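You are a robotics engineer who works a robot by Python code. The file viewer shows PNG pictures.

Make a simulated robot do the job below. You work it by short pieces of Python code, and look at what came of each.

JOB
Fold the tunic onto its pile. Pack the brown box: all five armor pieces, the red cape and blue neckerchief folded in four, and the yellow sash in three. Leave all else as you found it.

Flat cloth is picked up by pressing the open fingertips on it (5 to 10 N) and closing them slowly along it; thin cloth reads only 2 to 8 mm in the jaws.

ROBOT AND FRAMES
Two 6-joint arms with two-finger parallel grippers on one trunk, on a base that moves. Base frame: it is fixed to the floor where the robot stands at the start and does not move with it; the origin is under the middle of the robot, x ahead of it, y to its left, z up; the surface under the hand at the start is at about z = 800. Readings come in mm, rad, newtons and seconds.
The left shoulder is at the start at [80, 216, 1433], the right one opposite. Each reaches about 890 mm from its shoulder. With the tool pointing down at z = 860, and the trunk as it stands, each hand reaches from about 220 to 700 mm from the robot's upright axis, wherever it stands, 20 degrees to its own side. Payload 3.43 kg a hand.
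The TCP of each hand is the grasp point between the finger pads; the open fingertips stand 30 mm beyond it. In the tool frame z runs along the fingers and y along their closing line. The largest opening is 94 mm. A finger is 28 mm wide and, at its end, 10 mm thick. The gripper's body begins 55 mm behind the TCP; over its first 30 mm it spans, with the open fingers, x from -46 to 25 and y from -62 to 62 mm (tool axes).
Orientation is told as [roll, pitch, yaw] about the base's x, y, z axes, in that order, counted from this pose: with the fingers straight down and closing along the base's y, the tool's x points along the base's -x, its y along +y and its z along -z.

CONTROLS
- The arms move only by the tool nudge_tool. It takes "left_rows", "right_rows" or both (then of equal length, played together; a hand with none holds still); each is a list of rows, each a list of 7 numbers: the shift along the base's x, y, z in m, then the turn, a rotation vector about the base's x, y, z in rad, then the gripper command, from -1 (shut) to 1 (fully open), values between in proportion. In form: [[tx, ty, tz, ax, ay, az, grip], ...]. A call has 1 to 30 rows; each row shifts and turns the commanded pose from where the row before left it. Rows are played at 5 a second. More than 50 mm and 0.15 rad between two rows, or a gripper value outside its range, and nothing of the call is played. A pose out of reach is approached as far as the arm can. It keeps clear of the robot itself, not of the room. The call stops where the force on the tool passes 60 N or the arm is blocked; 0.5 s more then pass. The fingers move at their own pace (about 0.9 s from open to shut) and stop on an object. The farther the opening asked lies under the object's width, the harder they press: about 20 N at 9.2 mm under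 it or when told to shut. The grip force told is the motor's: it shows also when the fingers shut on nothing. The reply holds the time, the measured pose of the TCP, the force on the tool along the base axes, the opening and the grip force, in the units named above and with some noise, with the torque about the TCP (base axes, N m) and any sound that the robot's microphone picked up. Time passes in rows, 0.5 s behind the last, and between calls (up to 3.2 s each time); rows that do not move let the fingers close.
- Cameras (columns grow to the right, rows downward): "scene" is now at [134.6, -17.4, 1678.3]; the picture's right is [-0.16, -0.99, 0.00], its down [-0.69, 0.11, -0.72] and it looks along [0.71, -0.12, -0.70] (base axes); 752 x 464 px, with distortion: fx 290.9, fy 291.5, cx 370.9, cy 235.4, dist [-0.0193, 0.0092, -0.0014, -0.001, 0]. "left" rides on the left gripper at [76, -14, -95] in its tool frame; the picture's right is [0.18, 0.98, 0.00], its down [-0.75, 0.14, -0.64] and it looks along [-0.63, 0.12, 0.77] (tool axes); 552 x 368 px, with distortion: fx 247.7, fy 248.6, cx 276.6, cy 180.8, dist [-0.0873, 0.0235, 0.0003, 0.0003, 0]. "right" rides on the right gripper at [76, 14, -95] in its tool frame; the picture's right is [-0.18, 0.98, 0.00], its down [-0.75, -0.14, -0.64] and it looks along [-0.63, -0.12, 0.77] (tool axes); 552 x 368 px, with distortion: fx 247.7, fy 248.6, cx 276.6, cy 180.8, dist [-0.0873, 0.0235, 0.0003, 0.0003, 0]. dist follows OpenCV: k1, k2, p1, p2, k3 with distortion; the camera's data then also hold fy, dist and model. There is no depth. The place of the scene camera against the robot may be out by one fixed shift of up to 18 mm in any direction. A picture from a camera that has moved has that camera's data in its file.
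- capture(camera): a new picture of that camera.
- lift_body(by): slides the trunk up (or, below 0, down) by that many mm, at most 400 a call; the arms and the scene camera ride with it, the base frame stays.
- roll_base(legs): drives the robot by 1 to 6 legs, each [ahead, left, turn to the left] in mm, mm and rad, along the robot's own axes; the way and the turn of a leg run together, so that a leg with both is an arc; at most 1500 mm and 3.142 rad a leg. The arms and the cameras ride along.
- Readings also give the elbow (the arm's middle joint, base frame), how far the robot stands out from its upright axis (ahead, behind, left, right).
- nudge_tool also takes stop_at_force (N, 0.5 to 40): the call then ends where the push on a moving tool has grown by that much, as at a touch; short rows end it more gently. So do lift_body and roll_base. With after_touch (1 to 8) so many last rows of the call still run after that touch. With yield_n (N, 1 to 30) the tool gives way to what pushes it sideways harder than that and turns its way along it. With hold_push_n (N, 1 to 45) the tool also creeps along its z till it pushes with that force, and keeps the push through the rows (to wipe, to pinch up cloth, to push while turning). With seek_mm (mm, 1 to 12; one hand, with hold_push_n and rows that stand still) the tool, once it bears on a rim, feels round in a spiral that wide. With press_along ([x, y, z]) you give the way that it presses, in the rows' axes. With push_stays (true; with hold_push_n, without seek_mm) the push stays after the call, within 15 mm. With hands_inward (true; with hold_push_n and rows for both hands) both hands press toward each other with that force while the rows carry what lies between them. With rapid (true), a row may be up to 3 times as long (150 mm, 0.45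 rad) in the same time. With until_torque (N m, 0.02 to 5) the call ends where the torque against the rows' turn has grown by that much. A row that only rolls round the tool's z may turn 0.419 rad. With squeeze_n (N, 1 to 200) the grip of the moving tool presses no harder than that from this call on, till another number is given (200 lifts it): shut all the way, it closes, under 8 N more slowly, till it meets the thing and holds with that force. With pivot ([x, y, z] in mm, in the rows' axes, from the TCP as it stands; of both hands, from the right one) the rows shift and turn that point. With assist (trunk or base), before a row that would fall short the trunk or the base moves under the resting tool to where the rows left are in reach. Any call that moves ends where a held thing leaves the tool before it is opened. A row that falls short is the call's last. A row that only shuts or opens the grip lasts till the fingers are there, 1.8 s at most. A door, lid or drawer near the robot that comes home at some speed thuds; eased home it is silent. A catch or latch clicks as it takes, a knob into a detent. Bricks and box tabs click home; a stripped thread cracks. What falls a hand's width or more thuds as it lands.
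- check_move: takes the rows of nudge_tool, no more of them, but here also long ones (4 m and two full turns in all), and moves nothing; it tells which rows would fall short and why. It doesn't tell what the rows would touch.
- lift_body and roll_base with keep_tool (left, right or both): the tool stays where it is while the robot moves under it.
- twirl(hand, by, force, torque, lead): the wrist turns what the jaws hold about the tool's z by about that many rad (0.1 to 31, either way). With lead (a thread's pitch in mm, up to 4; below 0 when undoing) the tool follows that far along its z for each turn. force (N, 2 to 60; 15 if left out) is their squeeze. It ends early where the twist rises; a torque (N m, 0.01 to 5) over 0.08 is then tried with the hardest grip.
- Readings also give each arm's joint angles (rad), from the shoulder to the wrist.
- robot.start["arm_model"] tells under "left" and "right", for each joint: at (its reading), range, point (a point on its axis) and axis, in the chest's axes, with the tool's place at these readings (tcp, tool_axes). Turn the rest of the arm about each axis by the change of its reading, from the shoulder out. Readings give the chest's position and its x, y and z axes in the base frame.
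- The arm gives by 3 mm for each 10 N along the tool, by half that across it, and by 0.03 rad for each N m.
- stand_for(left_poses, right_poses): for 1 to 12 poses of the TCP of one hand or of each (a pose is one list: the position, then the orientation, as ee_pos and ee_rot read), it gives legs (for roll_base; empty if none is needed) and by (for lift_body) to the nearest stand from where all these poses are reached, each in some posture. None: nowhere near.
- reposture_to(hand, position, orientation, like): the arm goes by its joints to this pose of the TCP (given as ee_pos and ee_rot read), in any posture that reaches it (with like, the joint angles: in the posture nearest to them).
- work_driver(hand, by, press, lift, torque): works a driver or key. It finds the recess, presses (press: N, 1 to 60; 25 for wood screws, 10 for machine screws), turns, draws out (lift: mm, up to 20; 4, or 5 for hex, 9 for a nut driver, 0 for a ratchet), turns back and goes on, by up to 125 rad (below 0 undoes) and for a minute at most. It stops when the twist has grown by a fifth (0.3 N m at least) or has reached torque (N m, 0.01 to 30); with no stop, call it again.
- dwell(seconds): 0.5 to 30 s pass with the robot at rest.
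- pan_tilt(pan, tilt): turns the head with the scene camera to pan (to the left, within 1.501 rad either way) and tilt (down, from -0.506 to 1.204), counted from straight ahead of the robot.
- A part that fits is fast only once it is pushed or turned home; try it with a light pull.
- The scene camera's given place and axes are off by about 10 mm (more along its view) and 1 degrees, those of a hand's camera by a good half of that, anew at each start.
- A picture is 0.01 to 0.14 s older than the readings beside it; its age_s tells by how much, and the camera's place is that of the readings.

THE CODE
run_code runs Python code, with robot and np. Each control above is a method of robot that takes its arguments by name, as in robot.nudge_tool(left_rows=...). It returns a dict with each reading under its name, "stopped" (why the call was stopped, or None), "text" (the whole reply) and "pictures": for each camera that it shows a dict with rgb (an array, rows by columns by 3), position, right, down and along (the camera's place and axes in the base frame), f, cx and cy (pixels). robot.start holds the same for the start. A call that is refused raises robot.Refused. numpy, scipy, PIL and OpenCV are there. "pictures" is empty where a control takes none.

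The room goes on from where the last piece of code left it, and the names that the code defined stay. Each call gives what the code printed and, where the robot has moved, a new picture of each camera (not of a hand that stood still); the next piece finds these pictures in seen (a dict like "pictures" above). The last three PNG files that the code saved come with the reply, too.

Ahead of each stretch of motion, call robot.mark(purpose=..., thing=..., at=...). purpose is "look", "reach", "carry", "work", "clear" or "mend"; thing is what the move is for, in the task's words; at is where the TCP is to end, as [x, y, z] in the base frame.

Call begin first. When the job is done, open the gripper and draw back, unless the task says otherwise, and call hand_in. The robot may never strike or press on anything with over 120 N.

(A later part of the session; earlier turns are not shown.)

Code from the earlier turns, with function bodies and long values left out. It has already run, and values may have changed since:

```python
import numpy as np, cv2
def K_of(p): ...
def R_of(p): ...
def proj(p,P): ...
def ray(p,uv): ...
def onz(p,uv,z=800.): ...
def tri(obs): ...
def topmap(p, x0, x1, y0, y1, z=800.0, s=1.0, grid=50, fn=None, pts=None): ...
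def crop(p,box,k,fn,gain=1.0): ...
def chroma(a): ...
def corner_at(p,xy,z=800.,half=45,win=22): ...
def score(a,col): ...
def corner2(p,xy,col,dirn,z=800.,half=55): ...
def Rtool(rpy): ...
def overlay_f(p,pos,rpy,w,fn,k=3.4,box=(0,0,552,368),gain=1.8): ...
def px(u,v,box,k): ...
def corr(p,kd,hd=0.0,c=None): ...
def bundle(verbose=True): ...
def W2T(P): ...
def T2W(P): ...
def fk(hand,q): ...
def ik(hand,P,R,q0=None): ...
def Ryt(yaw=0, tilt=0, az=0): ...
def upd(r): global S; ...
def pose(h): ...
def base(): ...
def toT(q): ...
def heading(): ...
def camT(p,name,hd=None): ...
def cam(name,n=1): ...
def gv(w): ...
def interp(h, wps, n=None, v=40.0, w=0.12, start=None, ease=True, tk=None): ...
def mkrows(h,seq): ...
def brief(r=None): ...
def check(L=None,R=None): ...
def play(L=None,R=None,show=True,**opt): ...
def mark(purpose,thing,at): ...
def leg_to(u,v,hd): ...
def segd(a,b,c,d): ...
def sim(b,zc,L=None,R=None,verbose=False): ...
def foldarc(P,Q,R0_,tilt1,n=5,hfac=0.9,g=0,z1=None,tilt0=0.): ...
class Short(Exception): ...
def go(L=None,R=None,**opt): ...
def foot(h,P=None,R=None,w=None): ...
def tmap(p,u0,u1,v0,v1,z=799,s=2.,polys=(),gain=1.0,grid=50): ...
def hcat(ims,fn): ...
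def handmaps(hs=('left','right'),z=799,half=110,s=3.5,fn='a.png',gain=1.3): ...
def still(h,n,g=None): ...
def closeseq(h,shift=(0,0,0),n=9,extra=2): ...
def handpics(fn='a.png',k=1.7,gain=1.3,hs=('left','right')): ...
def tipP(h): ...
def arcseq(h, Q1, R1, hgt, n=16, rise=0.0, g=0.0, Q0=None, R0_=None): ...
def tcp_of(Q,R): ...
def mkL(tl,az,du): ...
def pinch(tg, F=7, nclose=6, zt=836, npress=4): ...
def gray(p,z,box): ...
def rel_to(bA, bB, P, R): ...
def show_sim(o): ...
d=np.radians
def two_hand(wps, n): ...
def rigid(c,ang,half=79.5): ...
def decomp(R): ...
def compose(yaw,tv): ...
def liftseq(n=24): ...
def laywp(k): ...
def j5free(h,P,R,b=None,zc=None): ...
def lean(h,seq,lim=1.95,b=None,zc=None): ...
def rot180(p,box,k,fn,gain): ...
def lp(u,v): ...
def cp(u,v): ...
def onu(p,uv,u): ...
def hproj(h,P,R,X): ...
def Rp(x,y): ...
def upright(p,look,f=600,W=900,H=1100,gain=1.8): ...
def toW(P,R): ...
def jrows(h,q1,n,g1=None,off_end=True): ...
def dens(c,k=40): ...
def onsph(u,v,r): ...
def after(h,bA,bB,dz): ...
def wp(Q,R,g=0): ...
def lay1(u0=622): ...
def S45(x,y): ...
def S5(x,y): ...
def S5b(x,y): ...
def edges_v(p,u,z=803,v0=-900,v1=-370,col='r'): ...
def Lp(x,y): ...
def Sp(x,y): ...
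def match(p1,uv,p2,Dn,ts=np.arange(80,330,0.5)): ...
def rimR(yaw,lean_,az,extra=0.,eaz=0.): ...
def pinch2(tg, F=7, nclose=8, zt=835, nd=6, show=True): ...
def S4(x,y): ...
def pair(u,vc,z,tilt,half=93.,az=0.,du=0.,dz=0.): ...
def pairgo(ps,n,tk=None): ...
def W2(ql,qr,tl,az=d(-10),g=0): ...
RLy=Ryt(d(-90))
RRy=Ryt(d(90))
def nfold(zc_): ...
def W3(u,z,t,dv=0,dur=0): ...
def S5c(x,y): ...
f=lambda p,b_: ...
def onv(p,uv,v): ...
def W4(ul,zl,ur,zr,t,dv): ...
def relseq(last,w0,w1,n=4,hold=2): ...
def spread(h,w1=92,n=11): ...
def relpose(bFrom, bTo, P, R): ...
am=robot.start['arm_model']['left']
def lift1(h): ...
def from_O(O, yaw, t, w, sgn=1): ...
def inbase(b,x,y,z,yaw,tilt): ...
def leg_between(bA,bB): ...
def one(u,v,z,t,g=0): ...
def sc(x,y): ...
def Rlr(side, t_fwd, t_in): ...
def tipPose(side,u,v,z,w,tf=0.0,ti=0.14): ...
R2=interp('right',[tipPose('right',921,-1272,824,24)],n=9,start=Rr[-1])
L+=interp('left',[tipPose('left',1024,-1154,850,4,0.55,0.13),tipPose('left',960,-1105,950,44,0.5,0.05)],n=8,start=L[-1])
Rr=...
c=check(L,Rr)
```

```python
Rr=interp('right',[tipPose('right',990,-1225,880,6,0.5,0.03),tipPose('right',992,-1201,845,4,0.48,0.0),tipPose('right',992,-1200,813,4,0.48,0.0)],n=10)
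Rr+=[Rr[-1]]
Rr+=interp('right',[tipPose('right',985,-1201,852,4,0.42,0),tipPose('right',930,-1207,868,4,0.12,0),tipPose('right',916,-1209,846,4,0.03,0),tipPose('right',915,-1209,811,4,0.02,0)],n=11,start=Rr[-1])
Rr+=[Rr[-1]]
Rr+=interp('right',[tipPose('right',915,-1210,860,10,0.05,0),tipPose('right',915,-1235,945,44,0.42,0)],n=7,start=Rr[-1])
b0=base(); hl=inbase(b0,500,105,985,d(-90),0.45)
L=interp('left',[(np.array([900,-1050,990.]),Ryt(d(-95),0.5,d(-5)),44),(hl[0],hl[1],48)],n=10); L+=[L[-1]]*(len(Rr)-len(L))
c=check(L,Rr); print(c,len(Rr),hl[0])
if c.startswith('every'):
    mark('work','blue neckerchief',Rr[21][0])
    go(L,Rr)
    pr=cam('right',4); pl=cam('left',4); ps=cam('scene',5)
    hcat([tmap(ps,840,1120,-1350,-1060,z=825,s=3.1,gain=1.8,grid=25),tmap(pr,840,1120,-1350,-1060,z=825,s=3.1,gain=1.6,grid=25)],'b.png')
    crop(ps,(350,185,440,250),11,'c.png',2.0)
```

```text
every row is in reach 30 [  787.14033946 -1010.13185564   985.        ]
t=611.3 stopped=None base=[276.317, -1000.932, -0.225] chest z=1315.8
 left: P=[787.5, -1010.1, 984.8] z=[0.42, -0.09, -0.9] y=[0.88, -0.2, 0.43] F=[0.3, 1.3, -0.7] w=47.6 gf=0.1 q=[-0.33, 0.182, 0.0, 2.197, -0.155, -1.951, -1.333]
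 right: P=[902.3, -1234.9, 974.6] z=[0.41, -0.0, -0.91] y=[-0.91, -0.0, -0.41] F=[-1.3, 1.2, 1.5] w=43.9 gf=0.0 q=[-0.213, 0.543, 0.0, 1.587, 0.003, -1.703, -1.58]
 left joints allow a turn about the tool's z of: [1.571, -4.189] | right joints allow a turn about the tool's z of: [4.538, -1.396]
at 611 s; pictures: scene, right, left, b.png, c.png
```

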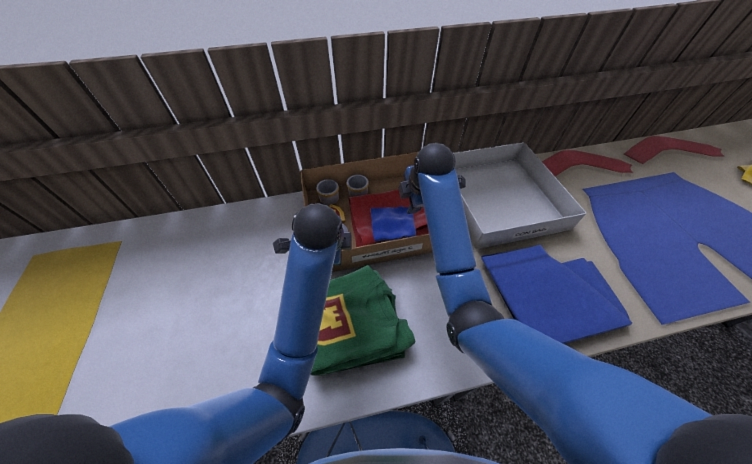

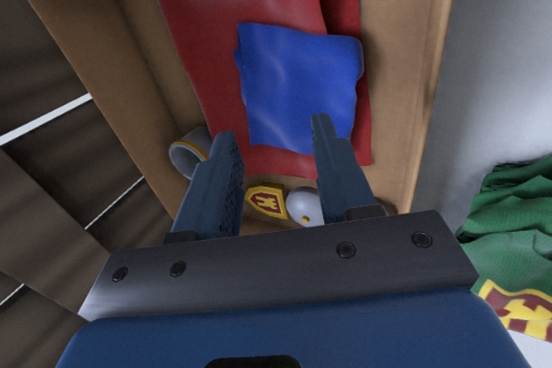

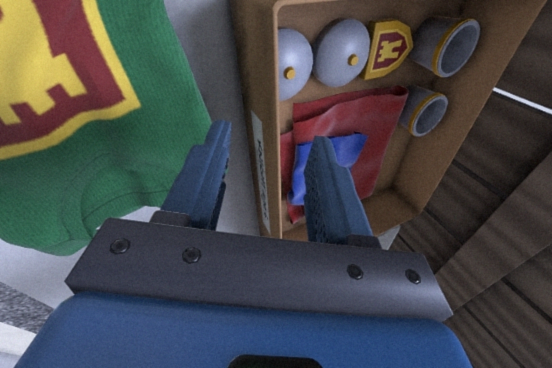

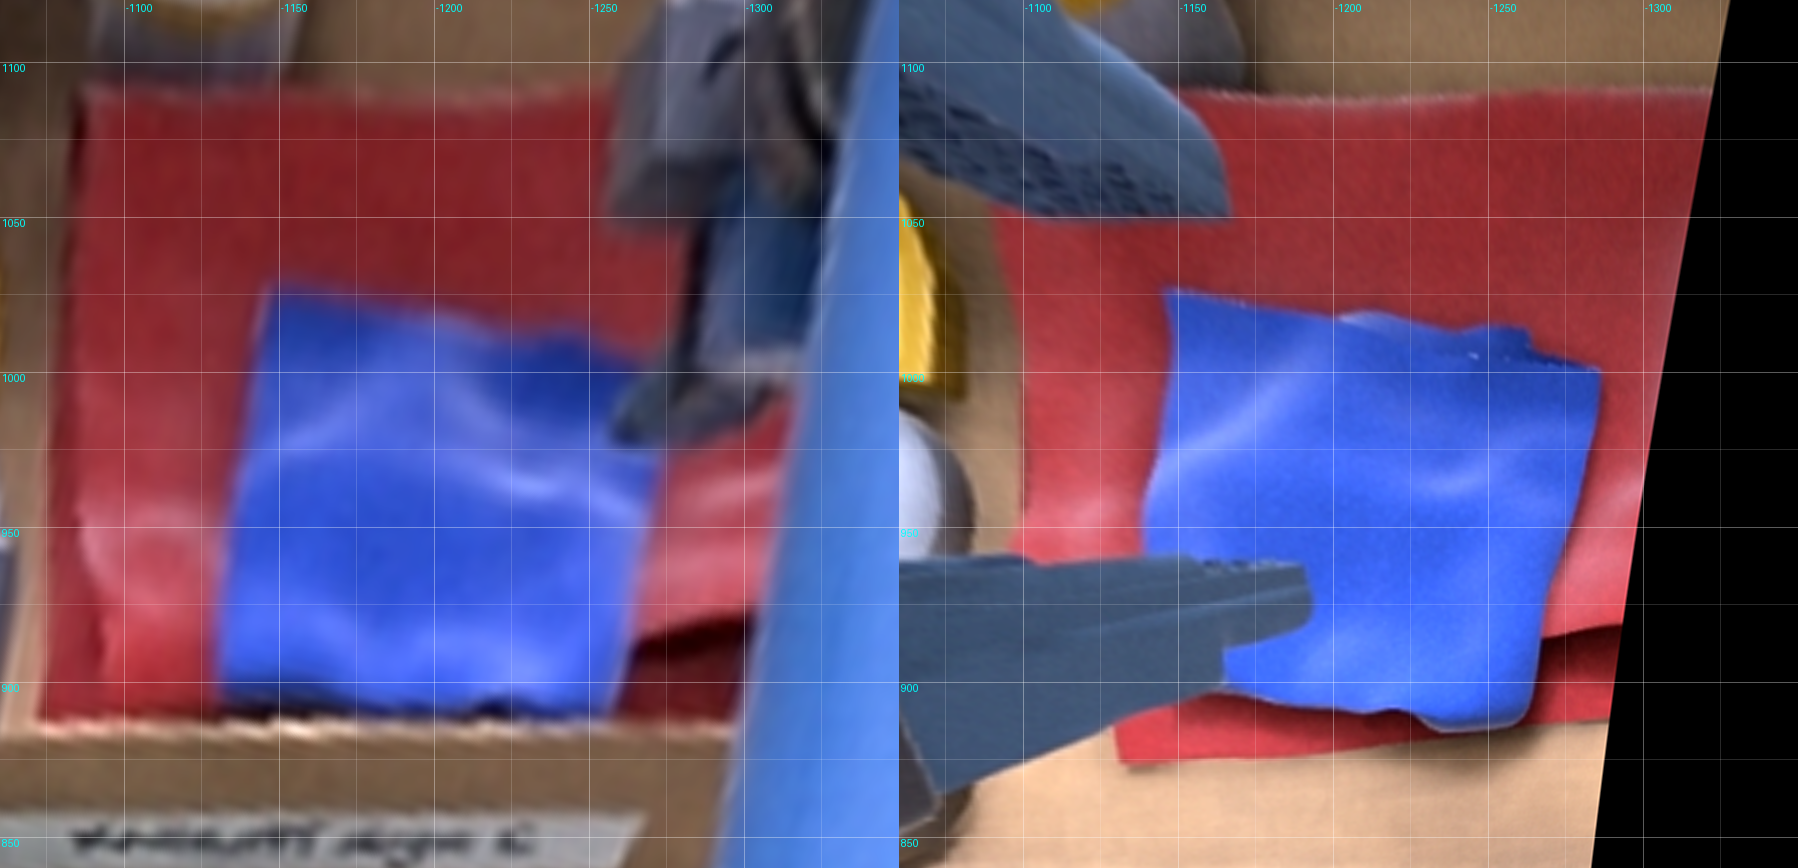

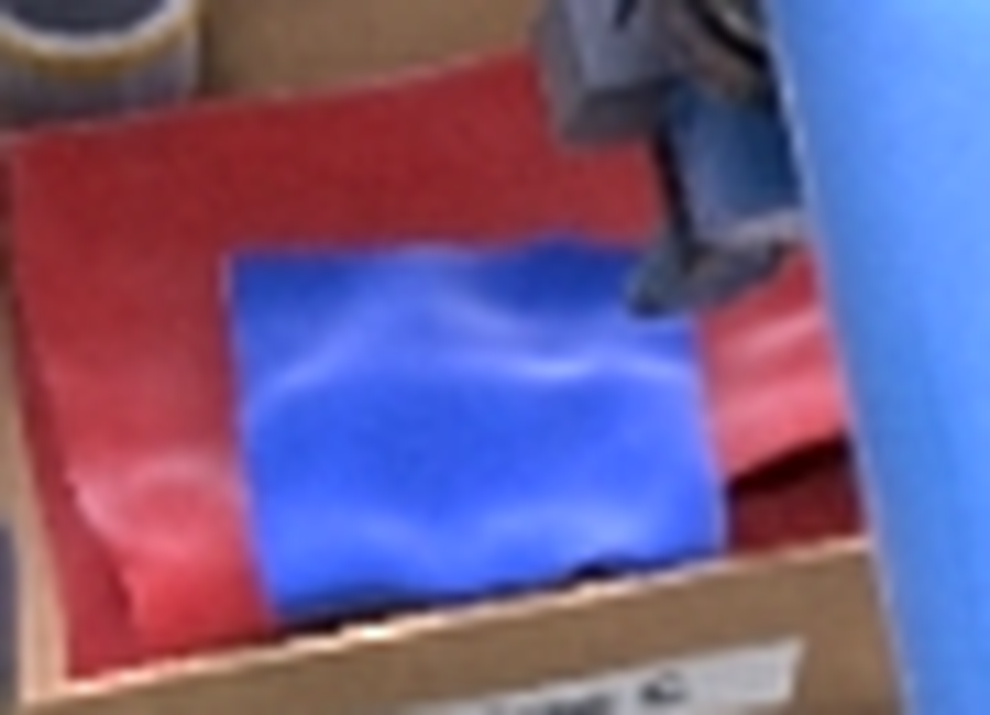

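```python
bS=np.array([160,-232,0.]); bX=np.array([297,-995,d(-12)])
H=107.5
lift=[(532,841,0.0),(560,930,0.2),(640,1080,0.6),(730,1250,0.95),(790,1400,1.2),(800,1490,1.3)]
for zc in (1415,1450):
    ps_=[pair(u,-232,z,t,half=H) for u,z,t in lift]
    for p,q in zip(ps_,lift):
        o=sim(bS,zc,[p[0]],[p[1]]); print(zc,q,end=' '); show_sim(o)
lay=[(1060,1480,1.3),(1062,1369,1.2),(1025,1346,1.18),(940,1262,1.05),(862,1180,0.92),(955,1080,0.88),(1052,978,0.85),(1020,958,0.7),(982,925,0.5),(945,888,0.27),(922,854,0.08),(900,854,0.05)]
for zc in (1415,):
    ps_=[pair(u,-1205,z,t,half=H) for u,z,t in lay]
    for p,q in zip(ps_,lay):
        o=sim(bX,zc,[p[0]],[p[1]]); print(zc,q,end=' '); show_sim(o)
print(am['range'])
```

```text
1415 (532, 841, 0.0) err 0.0 0.0 elbow 1.87 1.87 1.87 1.87 j5 -1.75 -1.75 col 230.0 230.0 gap 215.0
1415 (560, 930, 0.2) err 0.0 0.0 elbow 2.14 2.14 2.14 2.14 j5 -1.83 -1.83 col 230.0 230.0 gap 215.0
1415 (640, 1080, 0.6) err 0.0 0.0 elbow 2.37 2.37 2.37 2.37 j5 -1.85 -1.85 col 235.0 235.0 gap 215.0
1415 (730, 1250, 0.95) err 0.0 0.0 elbow 2.37 2.37 2.37 2.37 j5 -1.86 -1.86 col 294.0 294.0 gap 215.0
1415 (790, 1400, 1.2) err 0.0 0.0 elbow 2.25 2.25 2.25 2.25 j5 -1.81 -1.81 col 365.0 365.0 gap 215.0
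1415 (800, 1490, 1.3) err 0.0 0.0 elbow 2.17 2.17 2.17 2.17 j5 -1.83 -1.83 col 400.0 400.0 gap 215.0
1450 (532, 841, 0.0) err 0.0 0.0 elbow 1.76 1.76 1.76 1.76 j5 -1.64 -1.64 col 230.0 230.0 gap 215.0
1450 (560, 930, 0.2) err 0.0 0.0 elbow 2.05 2.05 2.05 2.05 j5 -1.71 -1.72 col 231.0 230.0 gap 215.0
1450 (640, 1080, 0.6) err 0.0 0.0 elbow 2.31 2.31 2.31 2.31 j5 -1.72 -1.72 col 231.0 231.0 gap 215.0
1450 (730, 1250, 0.95) err 0.0 0.0 elbow 2.36 2.36 2.36 2.36 j5 -1.74 -1.75 col 275.0 275.0 gap 215.0
1450 (790, 1400, 1.2) err 0.0 0.0 elbow 2.27 2.27 2.27 2.27 j5 -1.72 -1.72 col 345.0 346.0 gap 215.0
1450 (800, 1490, 1.3) err 0.0 0.0 elbow 2.21 2.21 2.21 2.21 j5 -1.77 -1.77 col 384.0 384.0 gap 215.0
1415 (1060, 1480, 1.3) err 0.0 0.0 elbow 1.59 1.59 1.57 1.57 j5 -1.45 -1.36 col 398.0 464.0 gap 214.0
1415 (1062, 1369, 1.2) err 0.0 0.0 elbow 1.62 1.62 1.59 1.59 j5 -1.41 -1.31 col 376.0 438.0 gap 214.0
1415 (1025, 1346, 1.18) err 0.0 0.0 elbow 1.75 1.75 1.75 1.75 j5 -1.48 -1.38 col 353.0 421.0 gap 213.0
1415 (940, 1262, 1.05) err 0.0 0.0 elbow 1.96 1.96 2.03 2.03 j5 -1.63 -1.54 col 296.0 372.0 gap 213.0
1415 (862, 1180, 0.92) err 0.0 0.0 elbow 2.09 2.09 2.21 2.21 j5 -1.72 -1.62 col 244.0 318.0 gap 212.0
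1415 (955, 1080, 0.88) err 0.0 0.0 elbow 1.71 1.71 1.74 1.74 j5 -1.39 -1.25 col 271.0 328.0 gap 212.0
1415 (1052, 978, 0.85) err 0.0 0.0 elbow 1.1 1.1 1.04 1.04 j5 -0.98 -0.82 col 323.0 378.0 gap 212.0
1415 (1020, 958, 0.7) err 0.0 0.0 elbow 1.15 1.15 1.1 1.1 j5 -1.13 -1.0 col 318.0 372.0 gap 212.0
1415 (982, 925, 0.5) err 0.0 0.0 elbow 1.13 1.13 1.08 1.08 j5 -1.27 -1.17 col 317.0 372.0 gap 212.0
1415 (945, 888, 0.27) err 0.0 0.0 elbow 1.01 1.01 0.94 0.94 j5 -1.38 -1.31 col 326.0 382.0 gap 212.0
1415 (922, 854, 0.08) err 0.0 0.0 elbow 0.77 0.77 0.63 0.63 j5 -1.38 -1.31 col 347.0 407.0 gap 213.0
1415 (900, 854, 0.05) err 0.0 0.0 elbow 0.88 0.88 0.79 0.79 j5 -1.46 -1.41 col 333.0 390.0 gap 212.0
[[-1.8675, 1.8675], [-1.15192, 2.16421], [0.0, 0.0], [0.03491, 2.56563], [-2.86234, 2.86234], [-2.00713, 2.00713], [-3.00197, 3.00197]]
at 611 s; pictures: none, as the robot has not moved
```

```python
mark('reach','yellow sash',[512,-340,875])
upd(robot.lift_body(by=100))
b0=base()
hl=inbase(b0,362,107.5,962,d(-90),0.22); hr=inbase(b0,362,-107.5,962,d(90),0.22)
PL=pose('left')[0]; PR=pose('right')[0]
L=interp('left',[((PL+hl[0])/2+[0,0,5],Ryt(d(-90)+b0[2],0.36,b0[2]),48),(hl[0],hl[1],48)],n=11)
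Rr=interp('right',[((PR+hr[0])/2+[0,0,10],Ryt(d(84),0.35,b0[2]/2),48),(hr[0],hr[1],48)],n=11)
c=check(L,Rr); print(c)
if c.startswith('every'):
    go(L,Rr,show=False)
    upd(robot.roll_base(legs=[leg_to(*bS)])); brief()
    ps=cam('scene',3)
    handmaps(('left','right'),z=801,half=110,s=4,fn='a.png',gain=1.1)
```

```text
every row is in reach
t=621.3 stopped=None base=[167.912, -218.625, -0.012] chest z=1415.5
 left: P=[529.5, -117.6, 963.0] z=[0.22, -0.0, -0.98] y=[0.98, -0.02, 0.22] F=[0.2, 1.9, 0.0] w=47.6 gf=0.0 q=[-0.435, -0.22, 0.0, 2.255, -0.096, -1.833, -1.173]
 right: P=[527.0, -332.4, 962.4] z=[0.22, 0.0, -0.98] y=[-0.98, 0.01, -0.22] F=[0.8, 0.6, 0.6] w=47.6 gf=0.1 q=[-0.429, -0.22, 0.0, 2.255, -0.091, -1.833, -1.175]
at 621 s; pictures: scene, right, left, a.png
```

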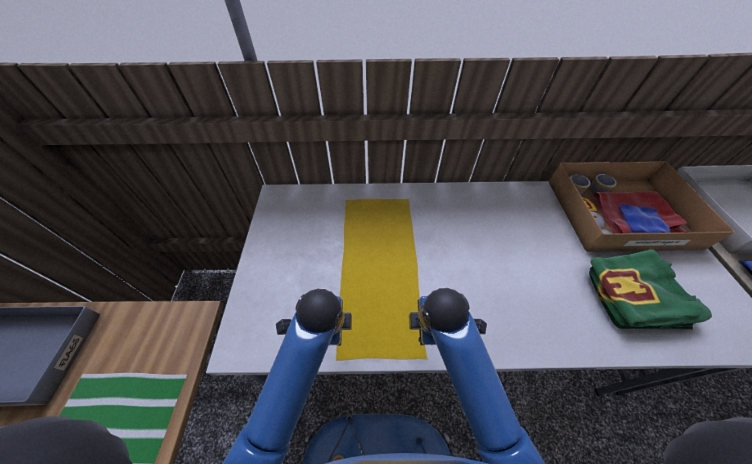

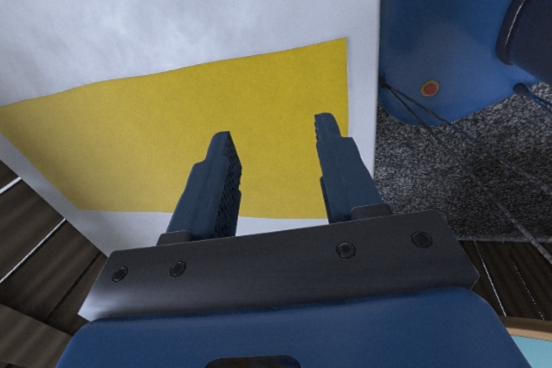

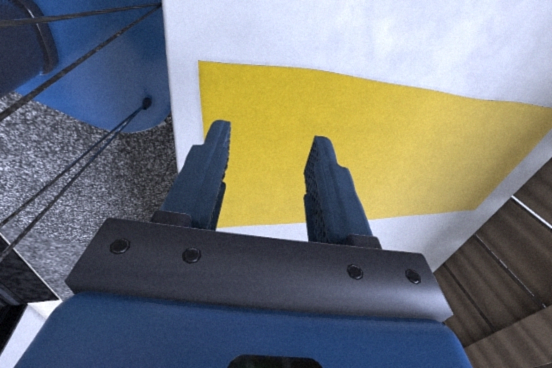

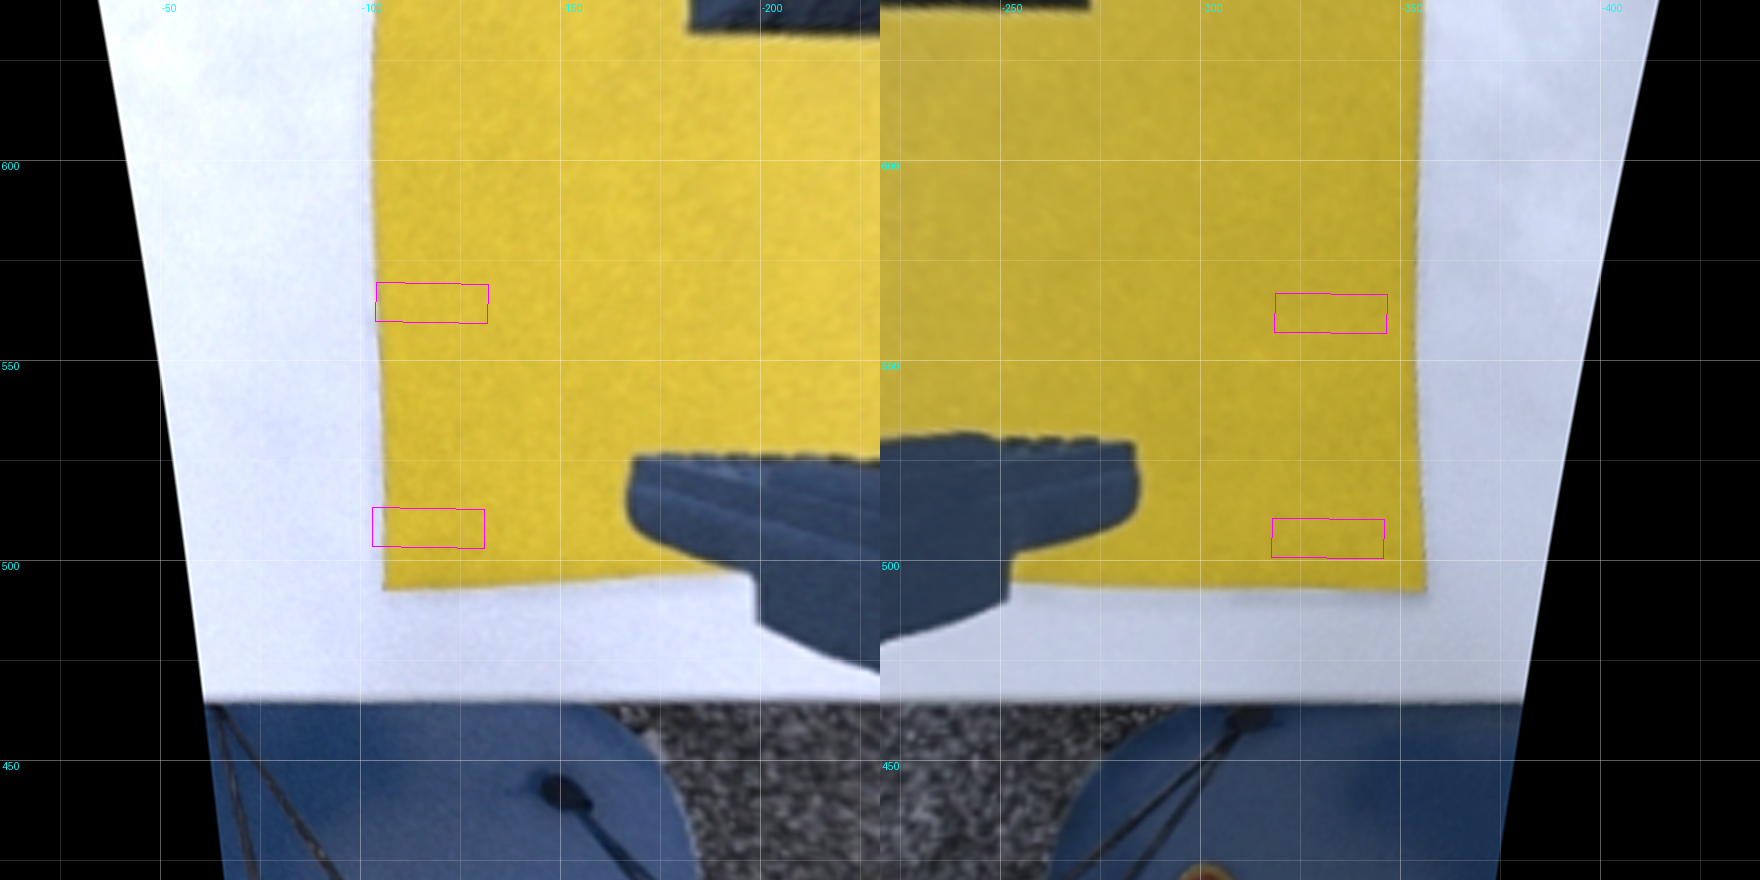

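```python
mark('reach','yellow sash',[512,-335,832])
pinch2({'left':((512,-127),RLy,48,(20,0)),'right':((512,-335),RRy,48,(20,0))},F=9,nclose=12,nd=9)
handpics('a.png',k=1.7,gain=1.2)
```

```text
pressed {'left': (831.3, 9.0), 'right': (830.9, 12.0)}
t=627.4 stopped=None base=[167.806, -218.531, -0.012] chest z=1415.6
 left: P=[530.7, -126.2, 831.5] z=[0.0, 0.0, -1.0] y=[1.0, 0.0, 0.0] F=[-3.3, 2.1, 9.3] w=6.5 gf=8.2 q=[-0.396, -0.14, 0.0, 1.777, 0.0, -1.639, -1.161]
 right: P=[531.5, -333.8, 831.4] z=[0.0, -0.01, -1.0] y=[-1.0, 0.0, -0.0] F=[-1.0, -0.9, 9.9] w=7.8 gf=7.3 q=[-0.358, -0.143, 0.0, 1.78, -0.005, -1.639, -1.222]
 left joints allow a turn about the tool's z of: [1.745, -4.014] | right joints allow a turn about the tool's z of: [4.189, -1.745]
at 627 s; pictures: scene, right, left, a.png
```

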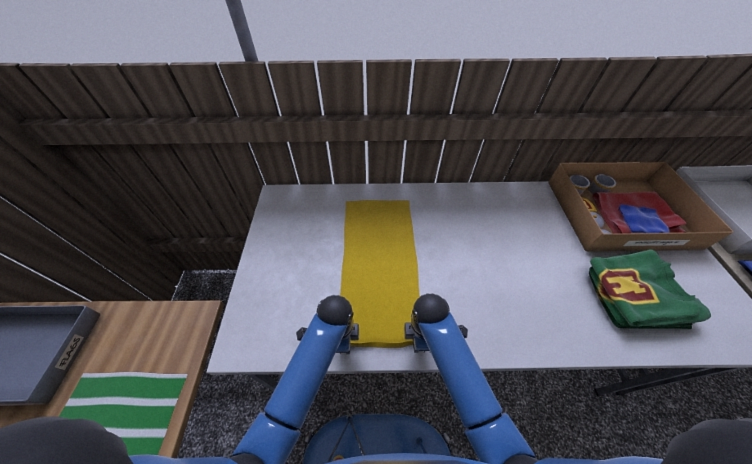

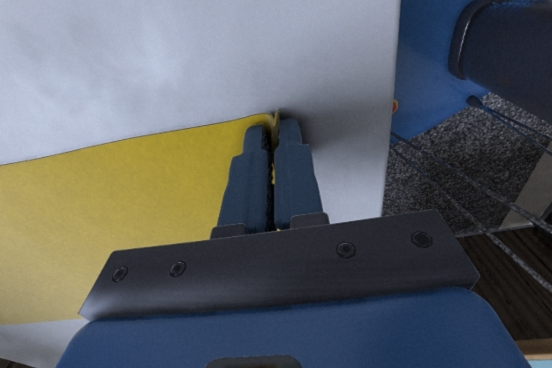

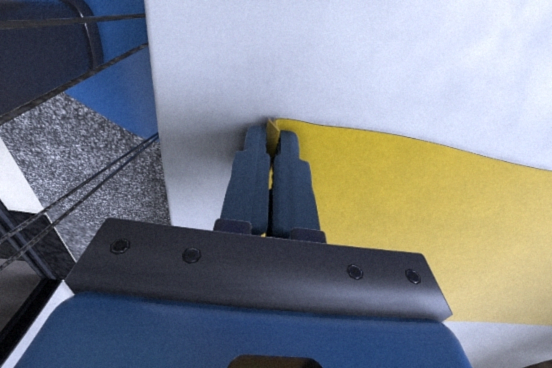

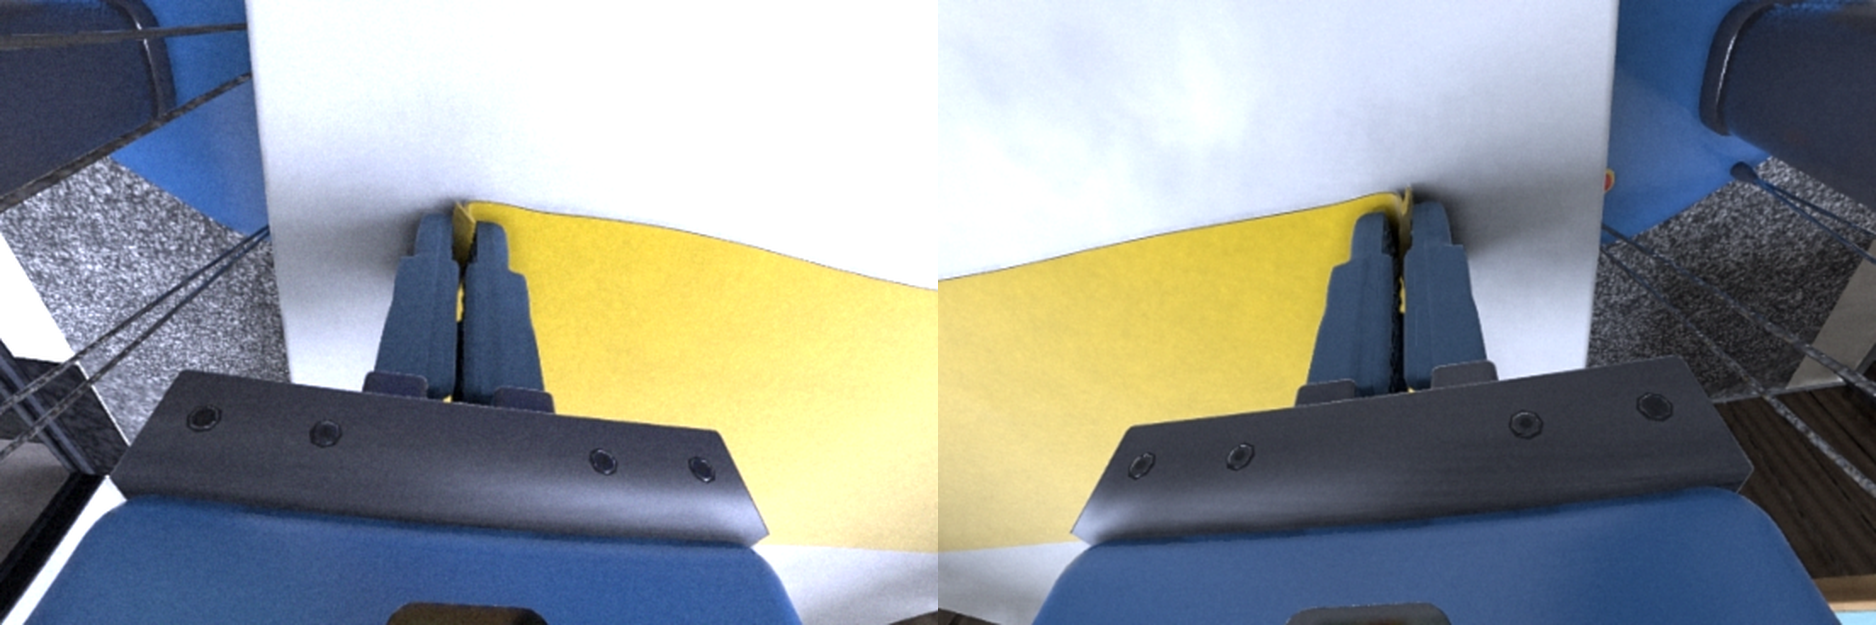

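```python
H=103.8; VC=-230
def ease(h):
    P,R=pose(h)[:2]; return [(P+[0,0,z],R,0) for z in (1.5,3,5,7)]
eL,eR=ease('left'),ease('right')
p1=pair(560,VC,930,0.2,half=H)
L=eL+interp('left',[p1[0]],n=7,start=eL[-1]); Rr=eR+interp('right',[p1[1]],n=7,start=eR[-1])
c=check(L,Rr); print(c)
if c.startswith('every'):
    mark('carry','yellow sash',Rr[-1][0]); go(L,Rr)
    handpics('a.png',k=1.7,gain=1.2)
```

```text
every row is in reach
t=630.0 stopped=None base=[167.806, -218.531, -0.012] chest z=1415.6
 left: P=[557.2, -126.5, 947.3] z=[0.19, 0.0, -0.98] y=[0.98, 0.0, 0.19] F=[-1.4, 1.3, -2.5] w=2.7 gf=19.8 q=[-0.417, -0.136, 0.0, 2.131, -0.082, -1.817, -1.168]
 right: P=[556.6, -334.2, 948.5] z=[0.2, 0.01, -0.98] y=[-0.98, -0.01, -0.2] F=[-0.2, 1.6, -1.6] w=2.7 gf=19.6 q=[-0.368, -0.147, 0.0, 2.145, -0.065, -1.812, -1.241]
 left joints allow a turn about the tool's z of: [1.745, -4.189] | right joints allow a turn about the tool's z of: [4.189, -1.745]
at 630 s; pictures: scene, right, left, a.png
```

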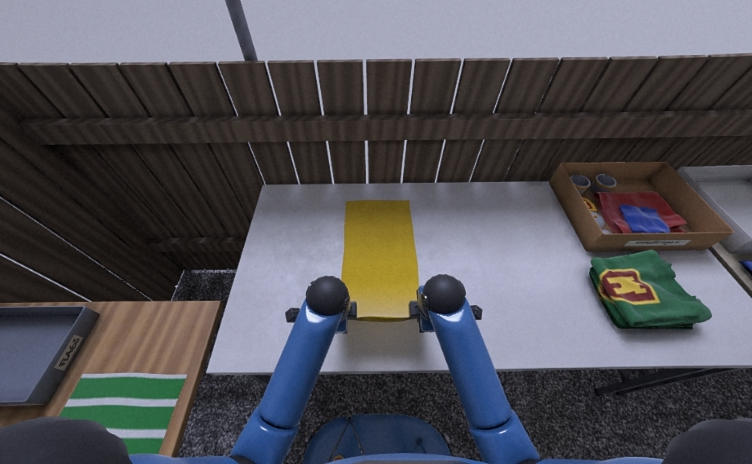

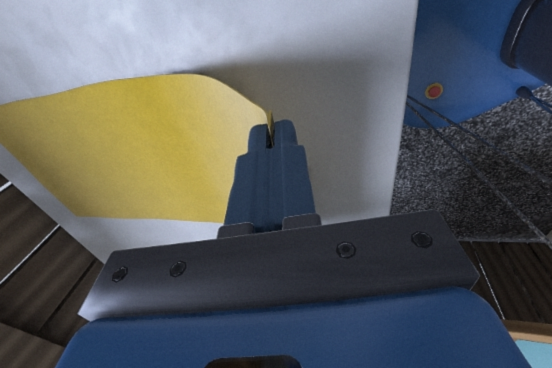

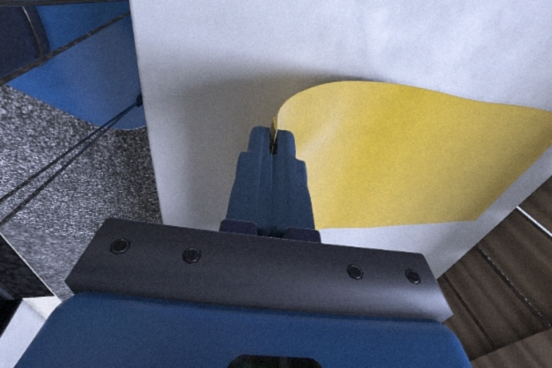

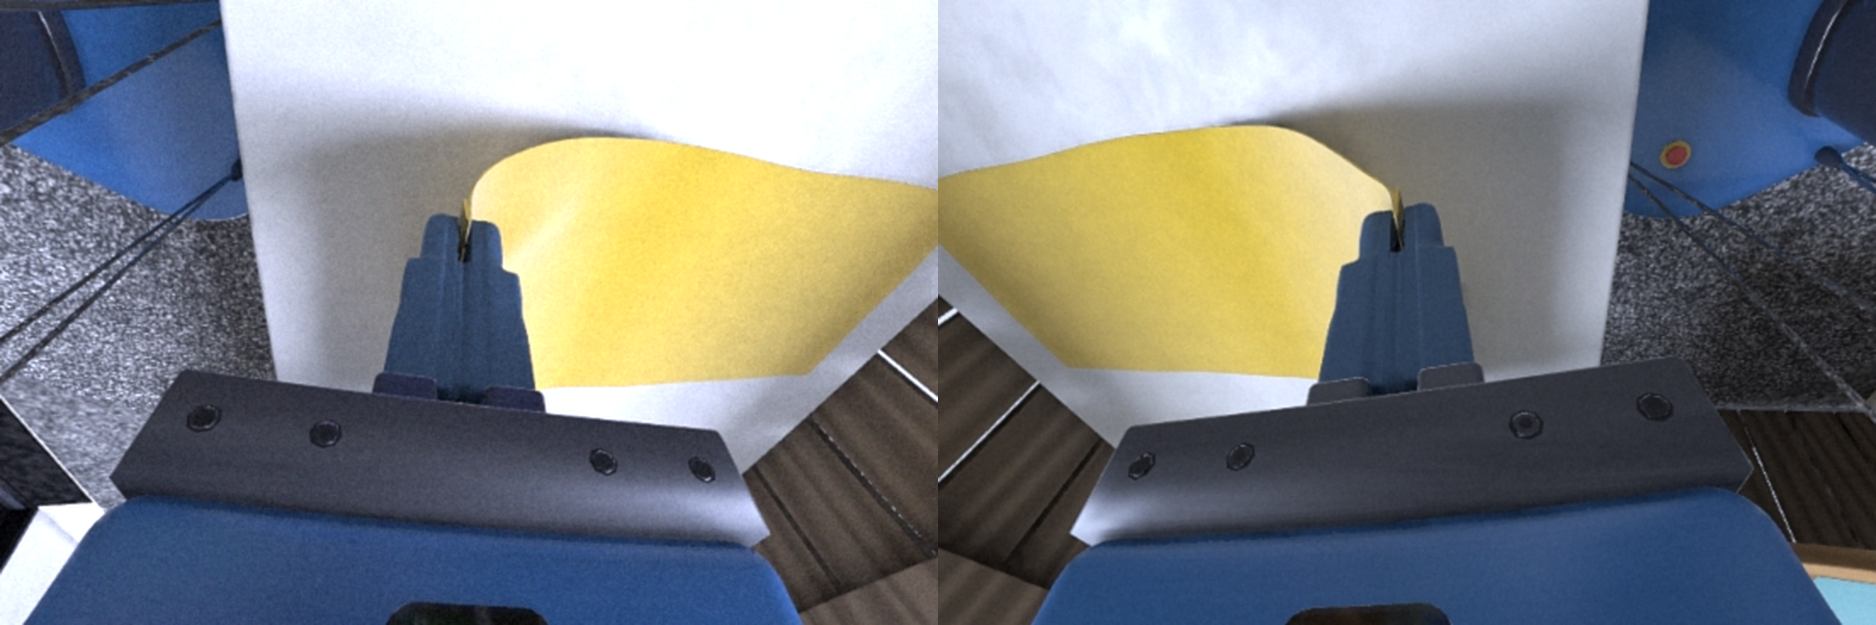

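```python
pts=[pair(u,VC,z,t,half=H) for u,z,t in [(650,1080,0.6),(760,1240,0.95),(830,1358,1.2)]]
L=interp('left',[p[0] for p in pts],n=20); Rr=interp('right',[p[1] for p in pts],n=20)
c=check(L,Rr); print(c)
if c.startswith('every'):
    mark('carry','yellow sash',Rr[-1][0]); go(L,Rr)
    ps=cam('scene',4); pl=cam('left',2); pr=cam('right',2)
    crop(ps,(280,60,480,300),4,'a.png',1.3)
```

```text
every row is in reach
t=634.5 stopped=None base=[167.806, -218.531, -0.012] chest z=1415.6
 left: P=[809.6, -125.5, 1365.8] z=[0.93, -0.0, -0.36] y=[0.36, -0.0, 0.93] F=[2.5, -0.9, -2.5] w=2.7 gf=19.5 q=[-0.305, 0.653, 0.0, 2.166, -0.293, -1.628, -1.473]
 right: P=[809.6, -334.0, 1365.7] z=[0.93, -0.0, -0.36] y=[-0.36, 0.0, -0.93] F=[-3.5, 2.0, 0.6] w=2.7 gf=20.2 q=[-0.281, 0.653, 0.0, 2.166, -0.255, -1.627, -1.482]
 left joints allow a turn about the tool's z of: [1.396, -4.363] | right joints allow a turn about the tool's z of: [4.363, -1.396]
at 635 s; pictures: scene, right, left, a.png
```

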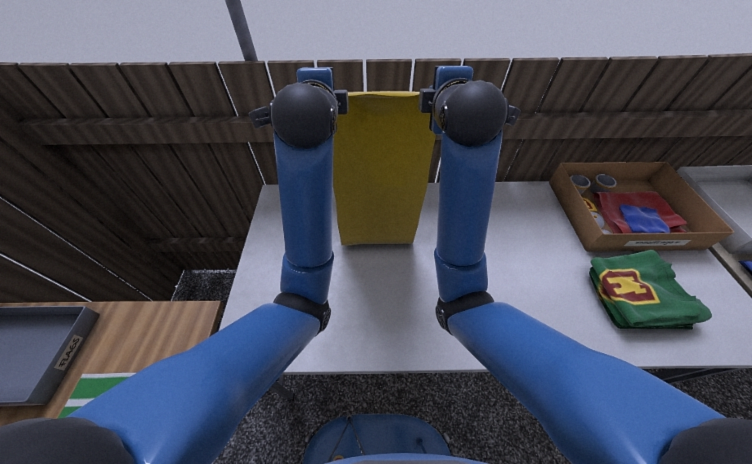

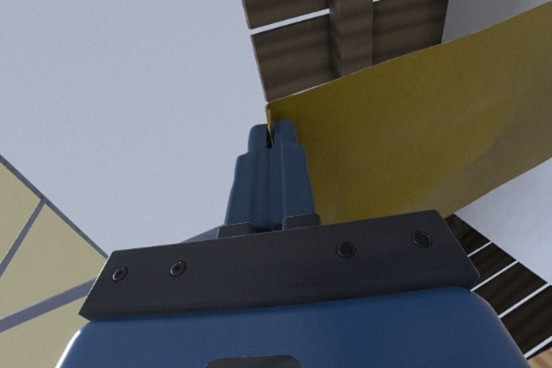

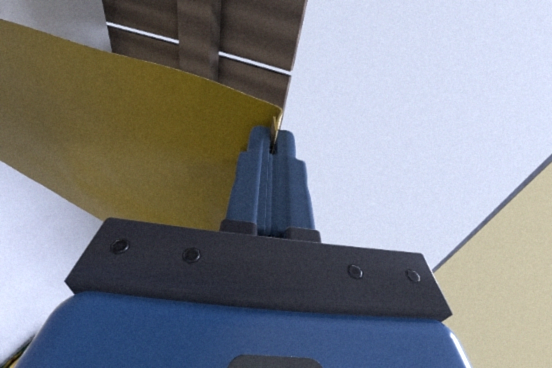

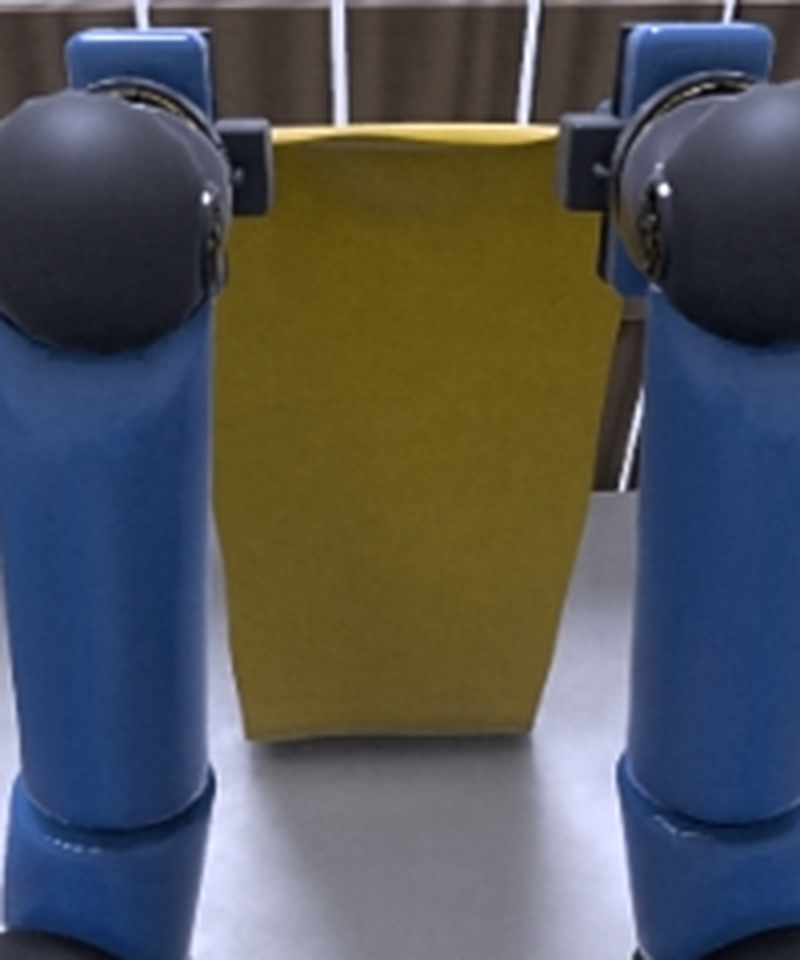

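```python
for z in (800,805,810,820):
    a_=onz(ps,(341.75,245),z)[0]; b_=onz(ps,(413.25,243.25),z)[0]; print(z,np.round(a_),np.round(b_),round(float(np.linalg.norm(a_-b_))))
print(tipP('left'),tipP('right'))
crop(ps,(325,215,430,270),10,'a.png',1.4)
# side profile from hand cameras: edge of the sash on the planes v=-106 / -355
for p,vv,pp_ in [(pl,-106,[(281,110),(250,92),(200,76),(150,63),(100,49),(50,34),(2,22)]),(pr,-355,[(267,103),(300,94),(350,76),(400,57),(450,39),(500,20),(540,4)])]:
    print([tuple(np.round(onv(p,q,vv)[0][[0,2]]).astype(int).tolist()) for q in pp_])
```

```text
800 [ 872. -104.  800.] [ 876. -354.  800.] 250
805 [ 868. -105.  805.] [ 872. -353.  805.] 248
810 [ 865. -105.  810.] [ 869. -352.  810.] 247
820 [ 858. -107.  820.] [ 861. -350.  820.] 244
[ 830.11757446 -125.54586264 1357.9102124 ] [ 830.11062255 -334.03779414 1357.78969558]
[(853, 1353), (865, 1327), (866, 1288), (863, 1247), (861, 1199), (861, 1144), (854, 1098)]
[(849, 1351), (846, 1331), (848, 1296), (852, 1253), (856, 1202), (862, 1141), (868, 1085)]
at 635 s; pictures: a.png
```

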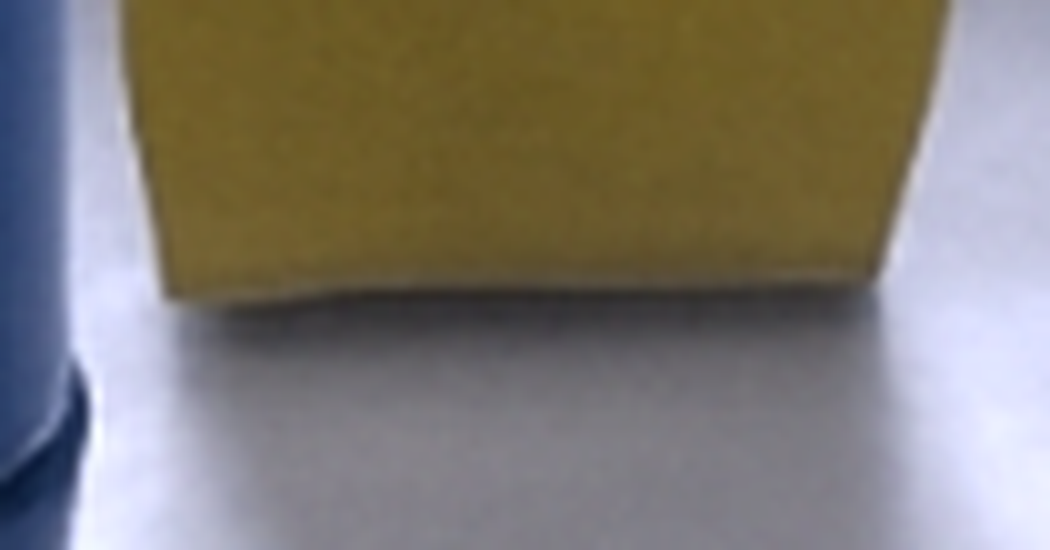

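```python
p=pair(842,VC,1500,1.3,half=H)
L=interp('left',[p[0]],n=9); Rr=interp('right',[p[1]],n=9)
c=check(L,Rr); print(c)
if c.startswith('every'):
    mark('carry','yellow sash',Rr[-1][0]); go(L,Rr)
    ps=cam('scene',1); ps2=cam('scene',1)
    crop(ps,(325,170,430,250),9,'a.png',1.4); crop(ps2,(325,170,430,250),9,'b.png',1.4)
```

```text
every row is in reach
t=637.8 stopped=None base=[167.806, -218.531, -0.012] chest z=1415.6
 left: P=[820.7, -126.4, 1506.3] z=[0.96, -0.0, -0.27] y=[0.27, -0.0, 0.96] F=[3.3, 0.1, -2.1] w=2.7 gf=20.2 q=[-0.304, 0.995, 0.0, 2.053, -0.307, -1.756, -1.543]
 right: P=[820.9, -333.3, 1505.1] z=[0.96, 0.0, -0.27] y=[-0.27, -0.0, -0.96] F=[-3.6, 1.8, 1.6] w=2.7 gf=20.3 q=[-0.278, 0.99, 0.0, 2.058, -0.257, -1.751, -1.546]
 left joints allow a turn about the tool's z of: [1.396, -4.538] | right joints allow a turn about the tool's z of: [4.538, -1.396]
at 638 s; pictures: scene, right, left, a.png, b.png
```

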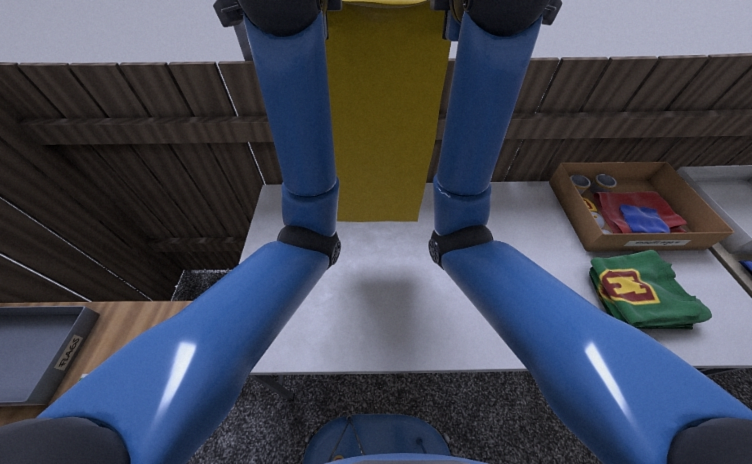

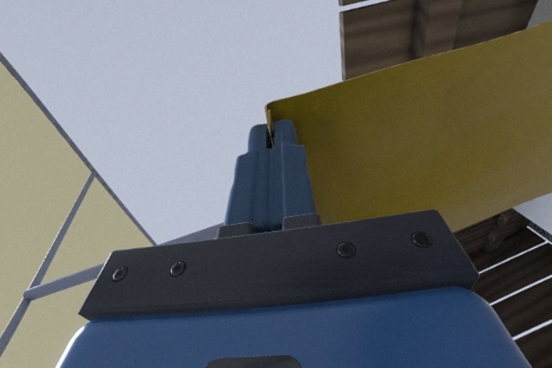

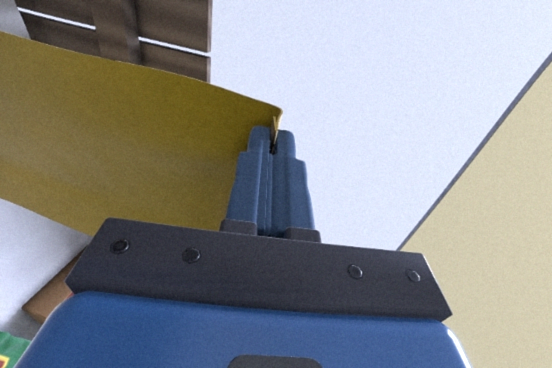

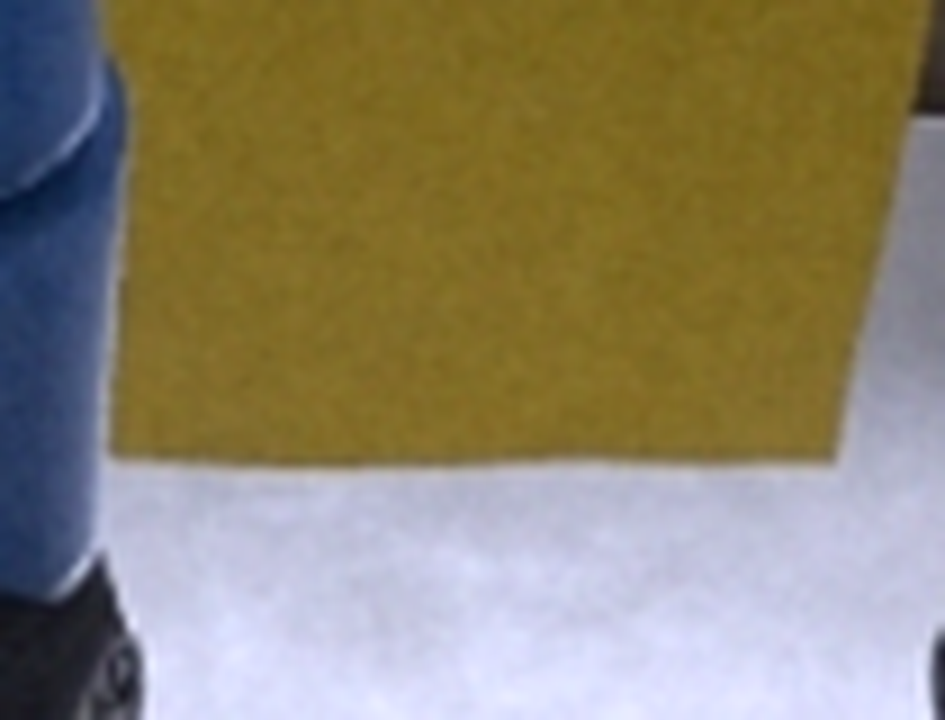

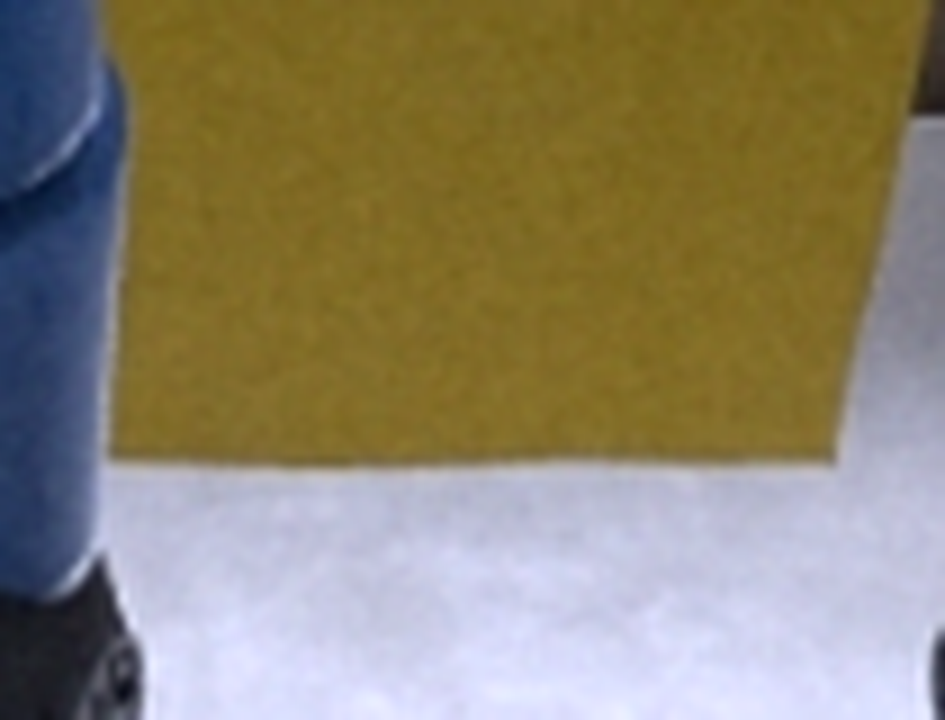

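```python
cl=(325+110/9-0.5,170+458/9-0.5); cr=(325+837/9-0.5,170+463/9-0.5)
for u in (850,860,870,880,890):
    a_=onu(ps,cl,u)[0]; b_=onu(ps,cr,u)[0]; print(u,np.round(a_),np.round(b_),round(float(np.linalg.norm(a_-b_))))
print(tipP('left'),tipP('right'))
```

```text
850 [ 850. -104.  960.] [ 850. -347.  953.] 243
860 [ 860. -102.  948.] [ 860. -350.  941.] 248
870 [ 870. -100.  936.] [ 870. -353.  929.] 252
880 [880. -99. 924.] [ 880. -355.  917.] 257
890 [890. -97. 912.] [ 890. -358.  904.] 261
[ 841.83766605 -126.48544243 1500.35145751] [ 842.05999431 -333.23084538 1499.21502577]
at 638 s; pictures: none, as the robot has not moved
```

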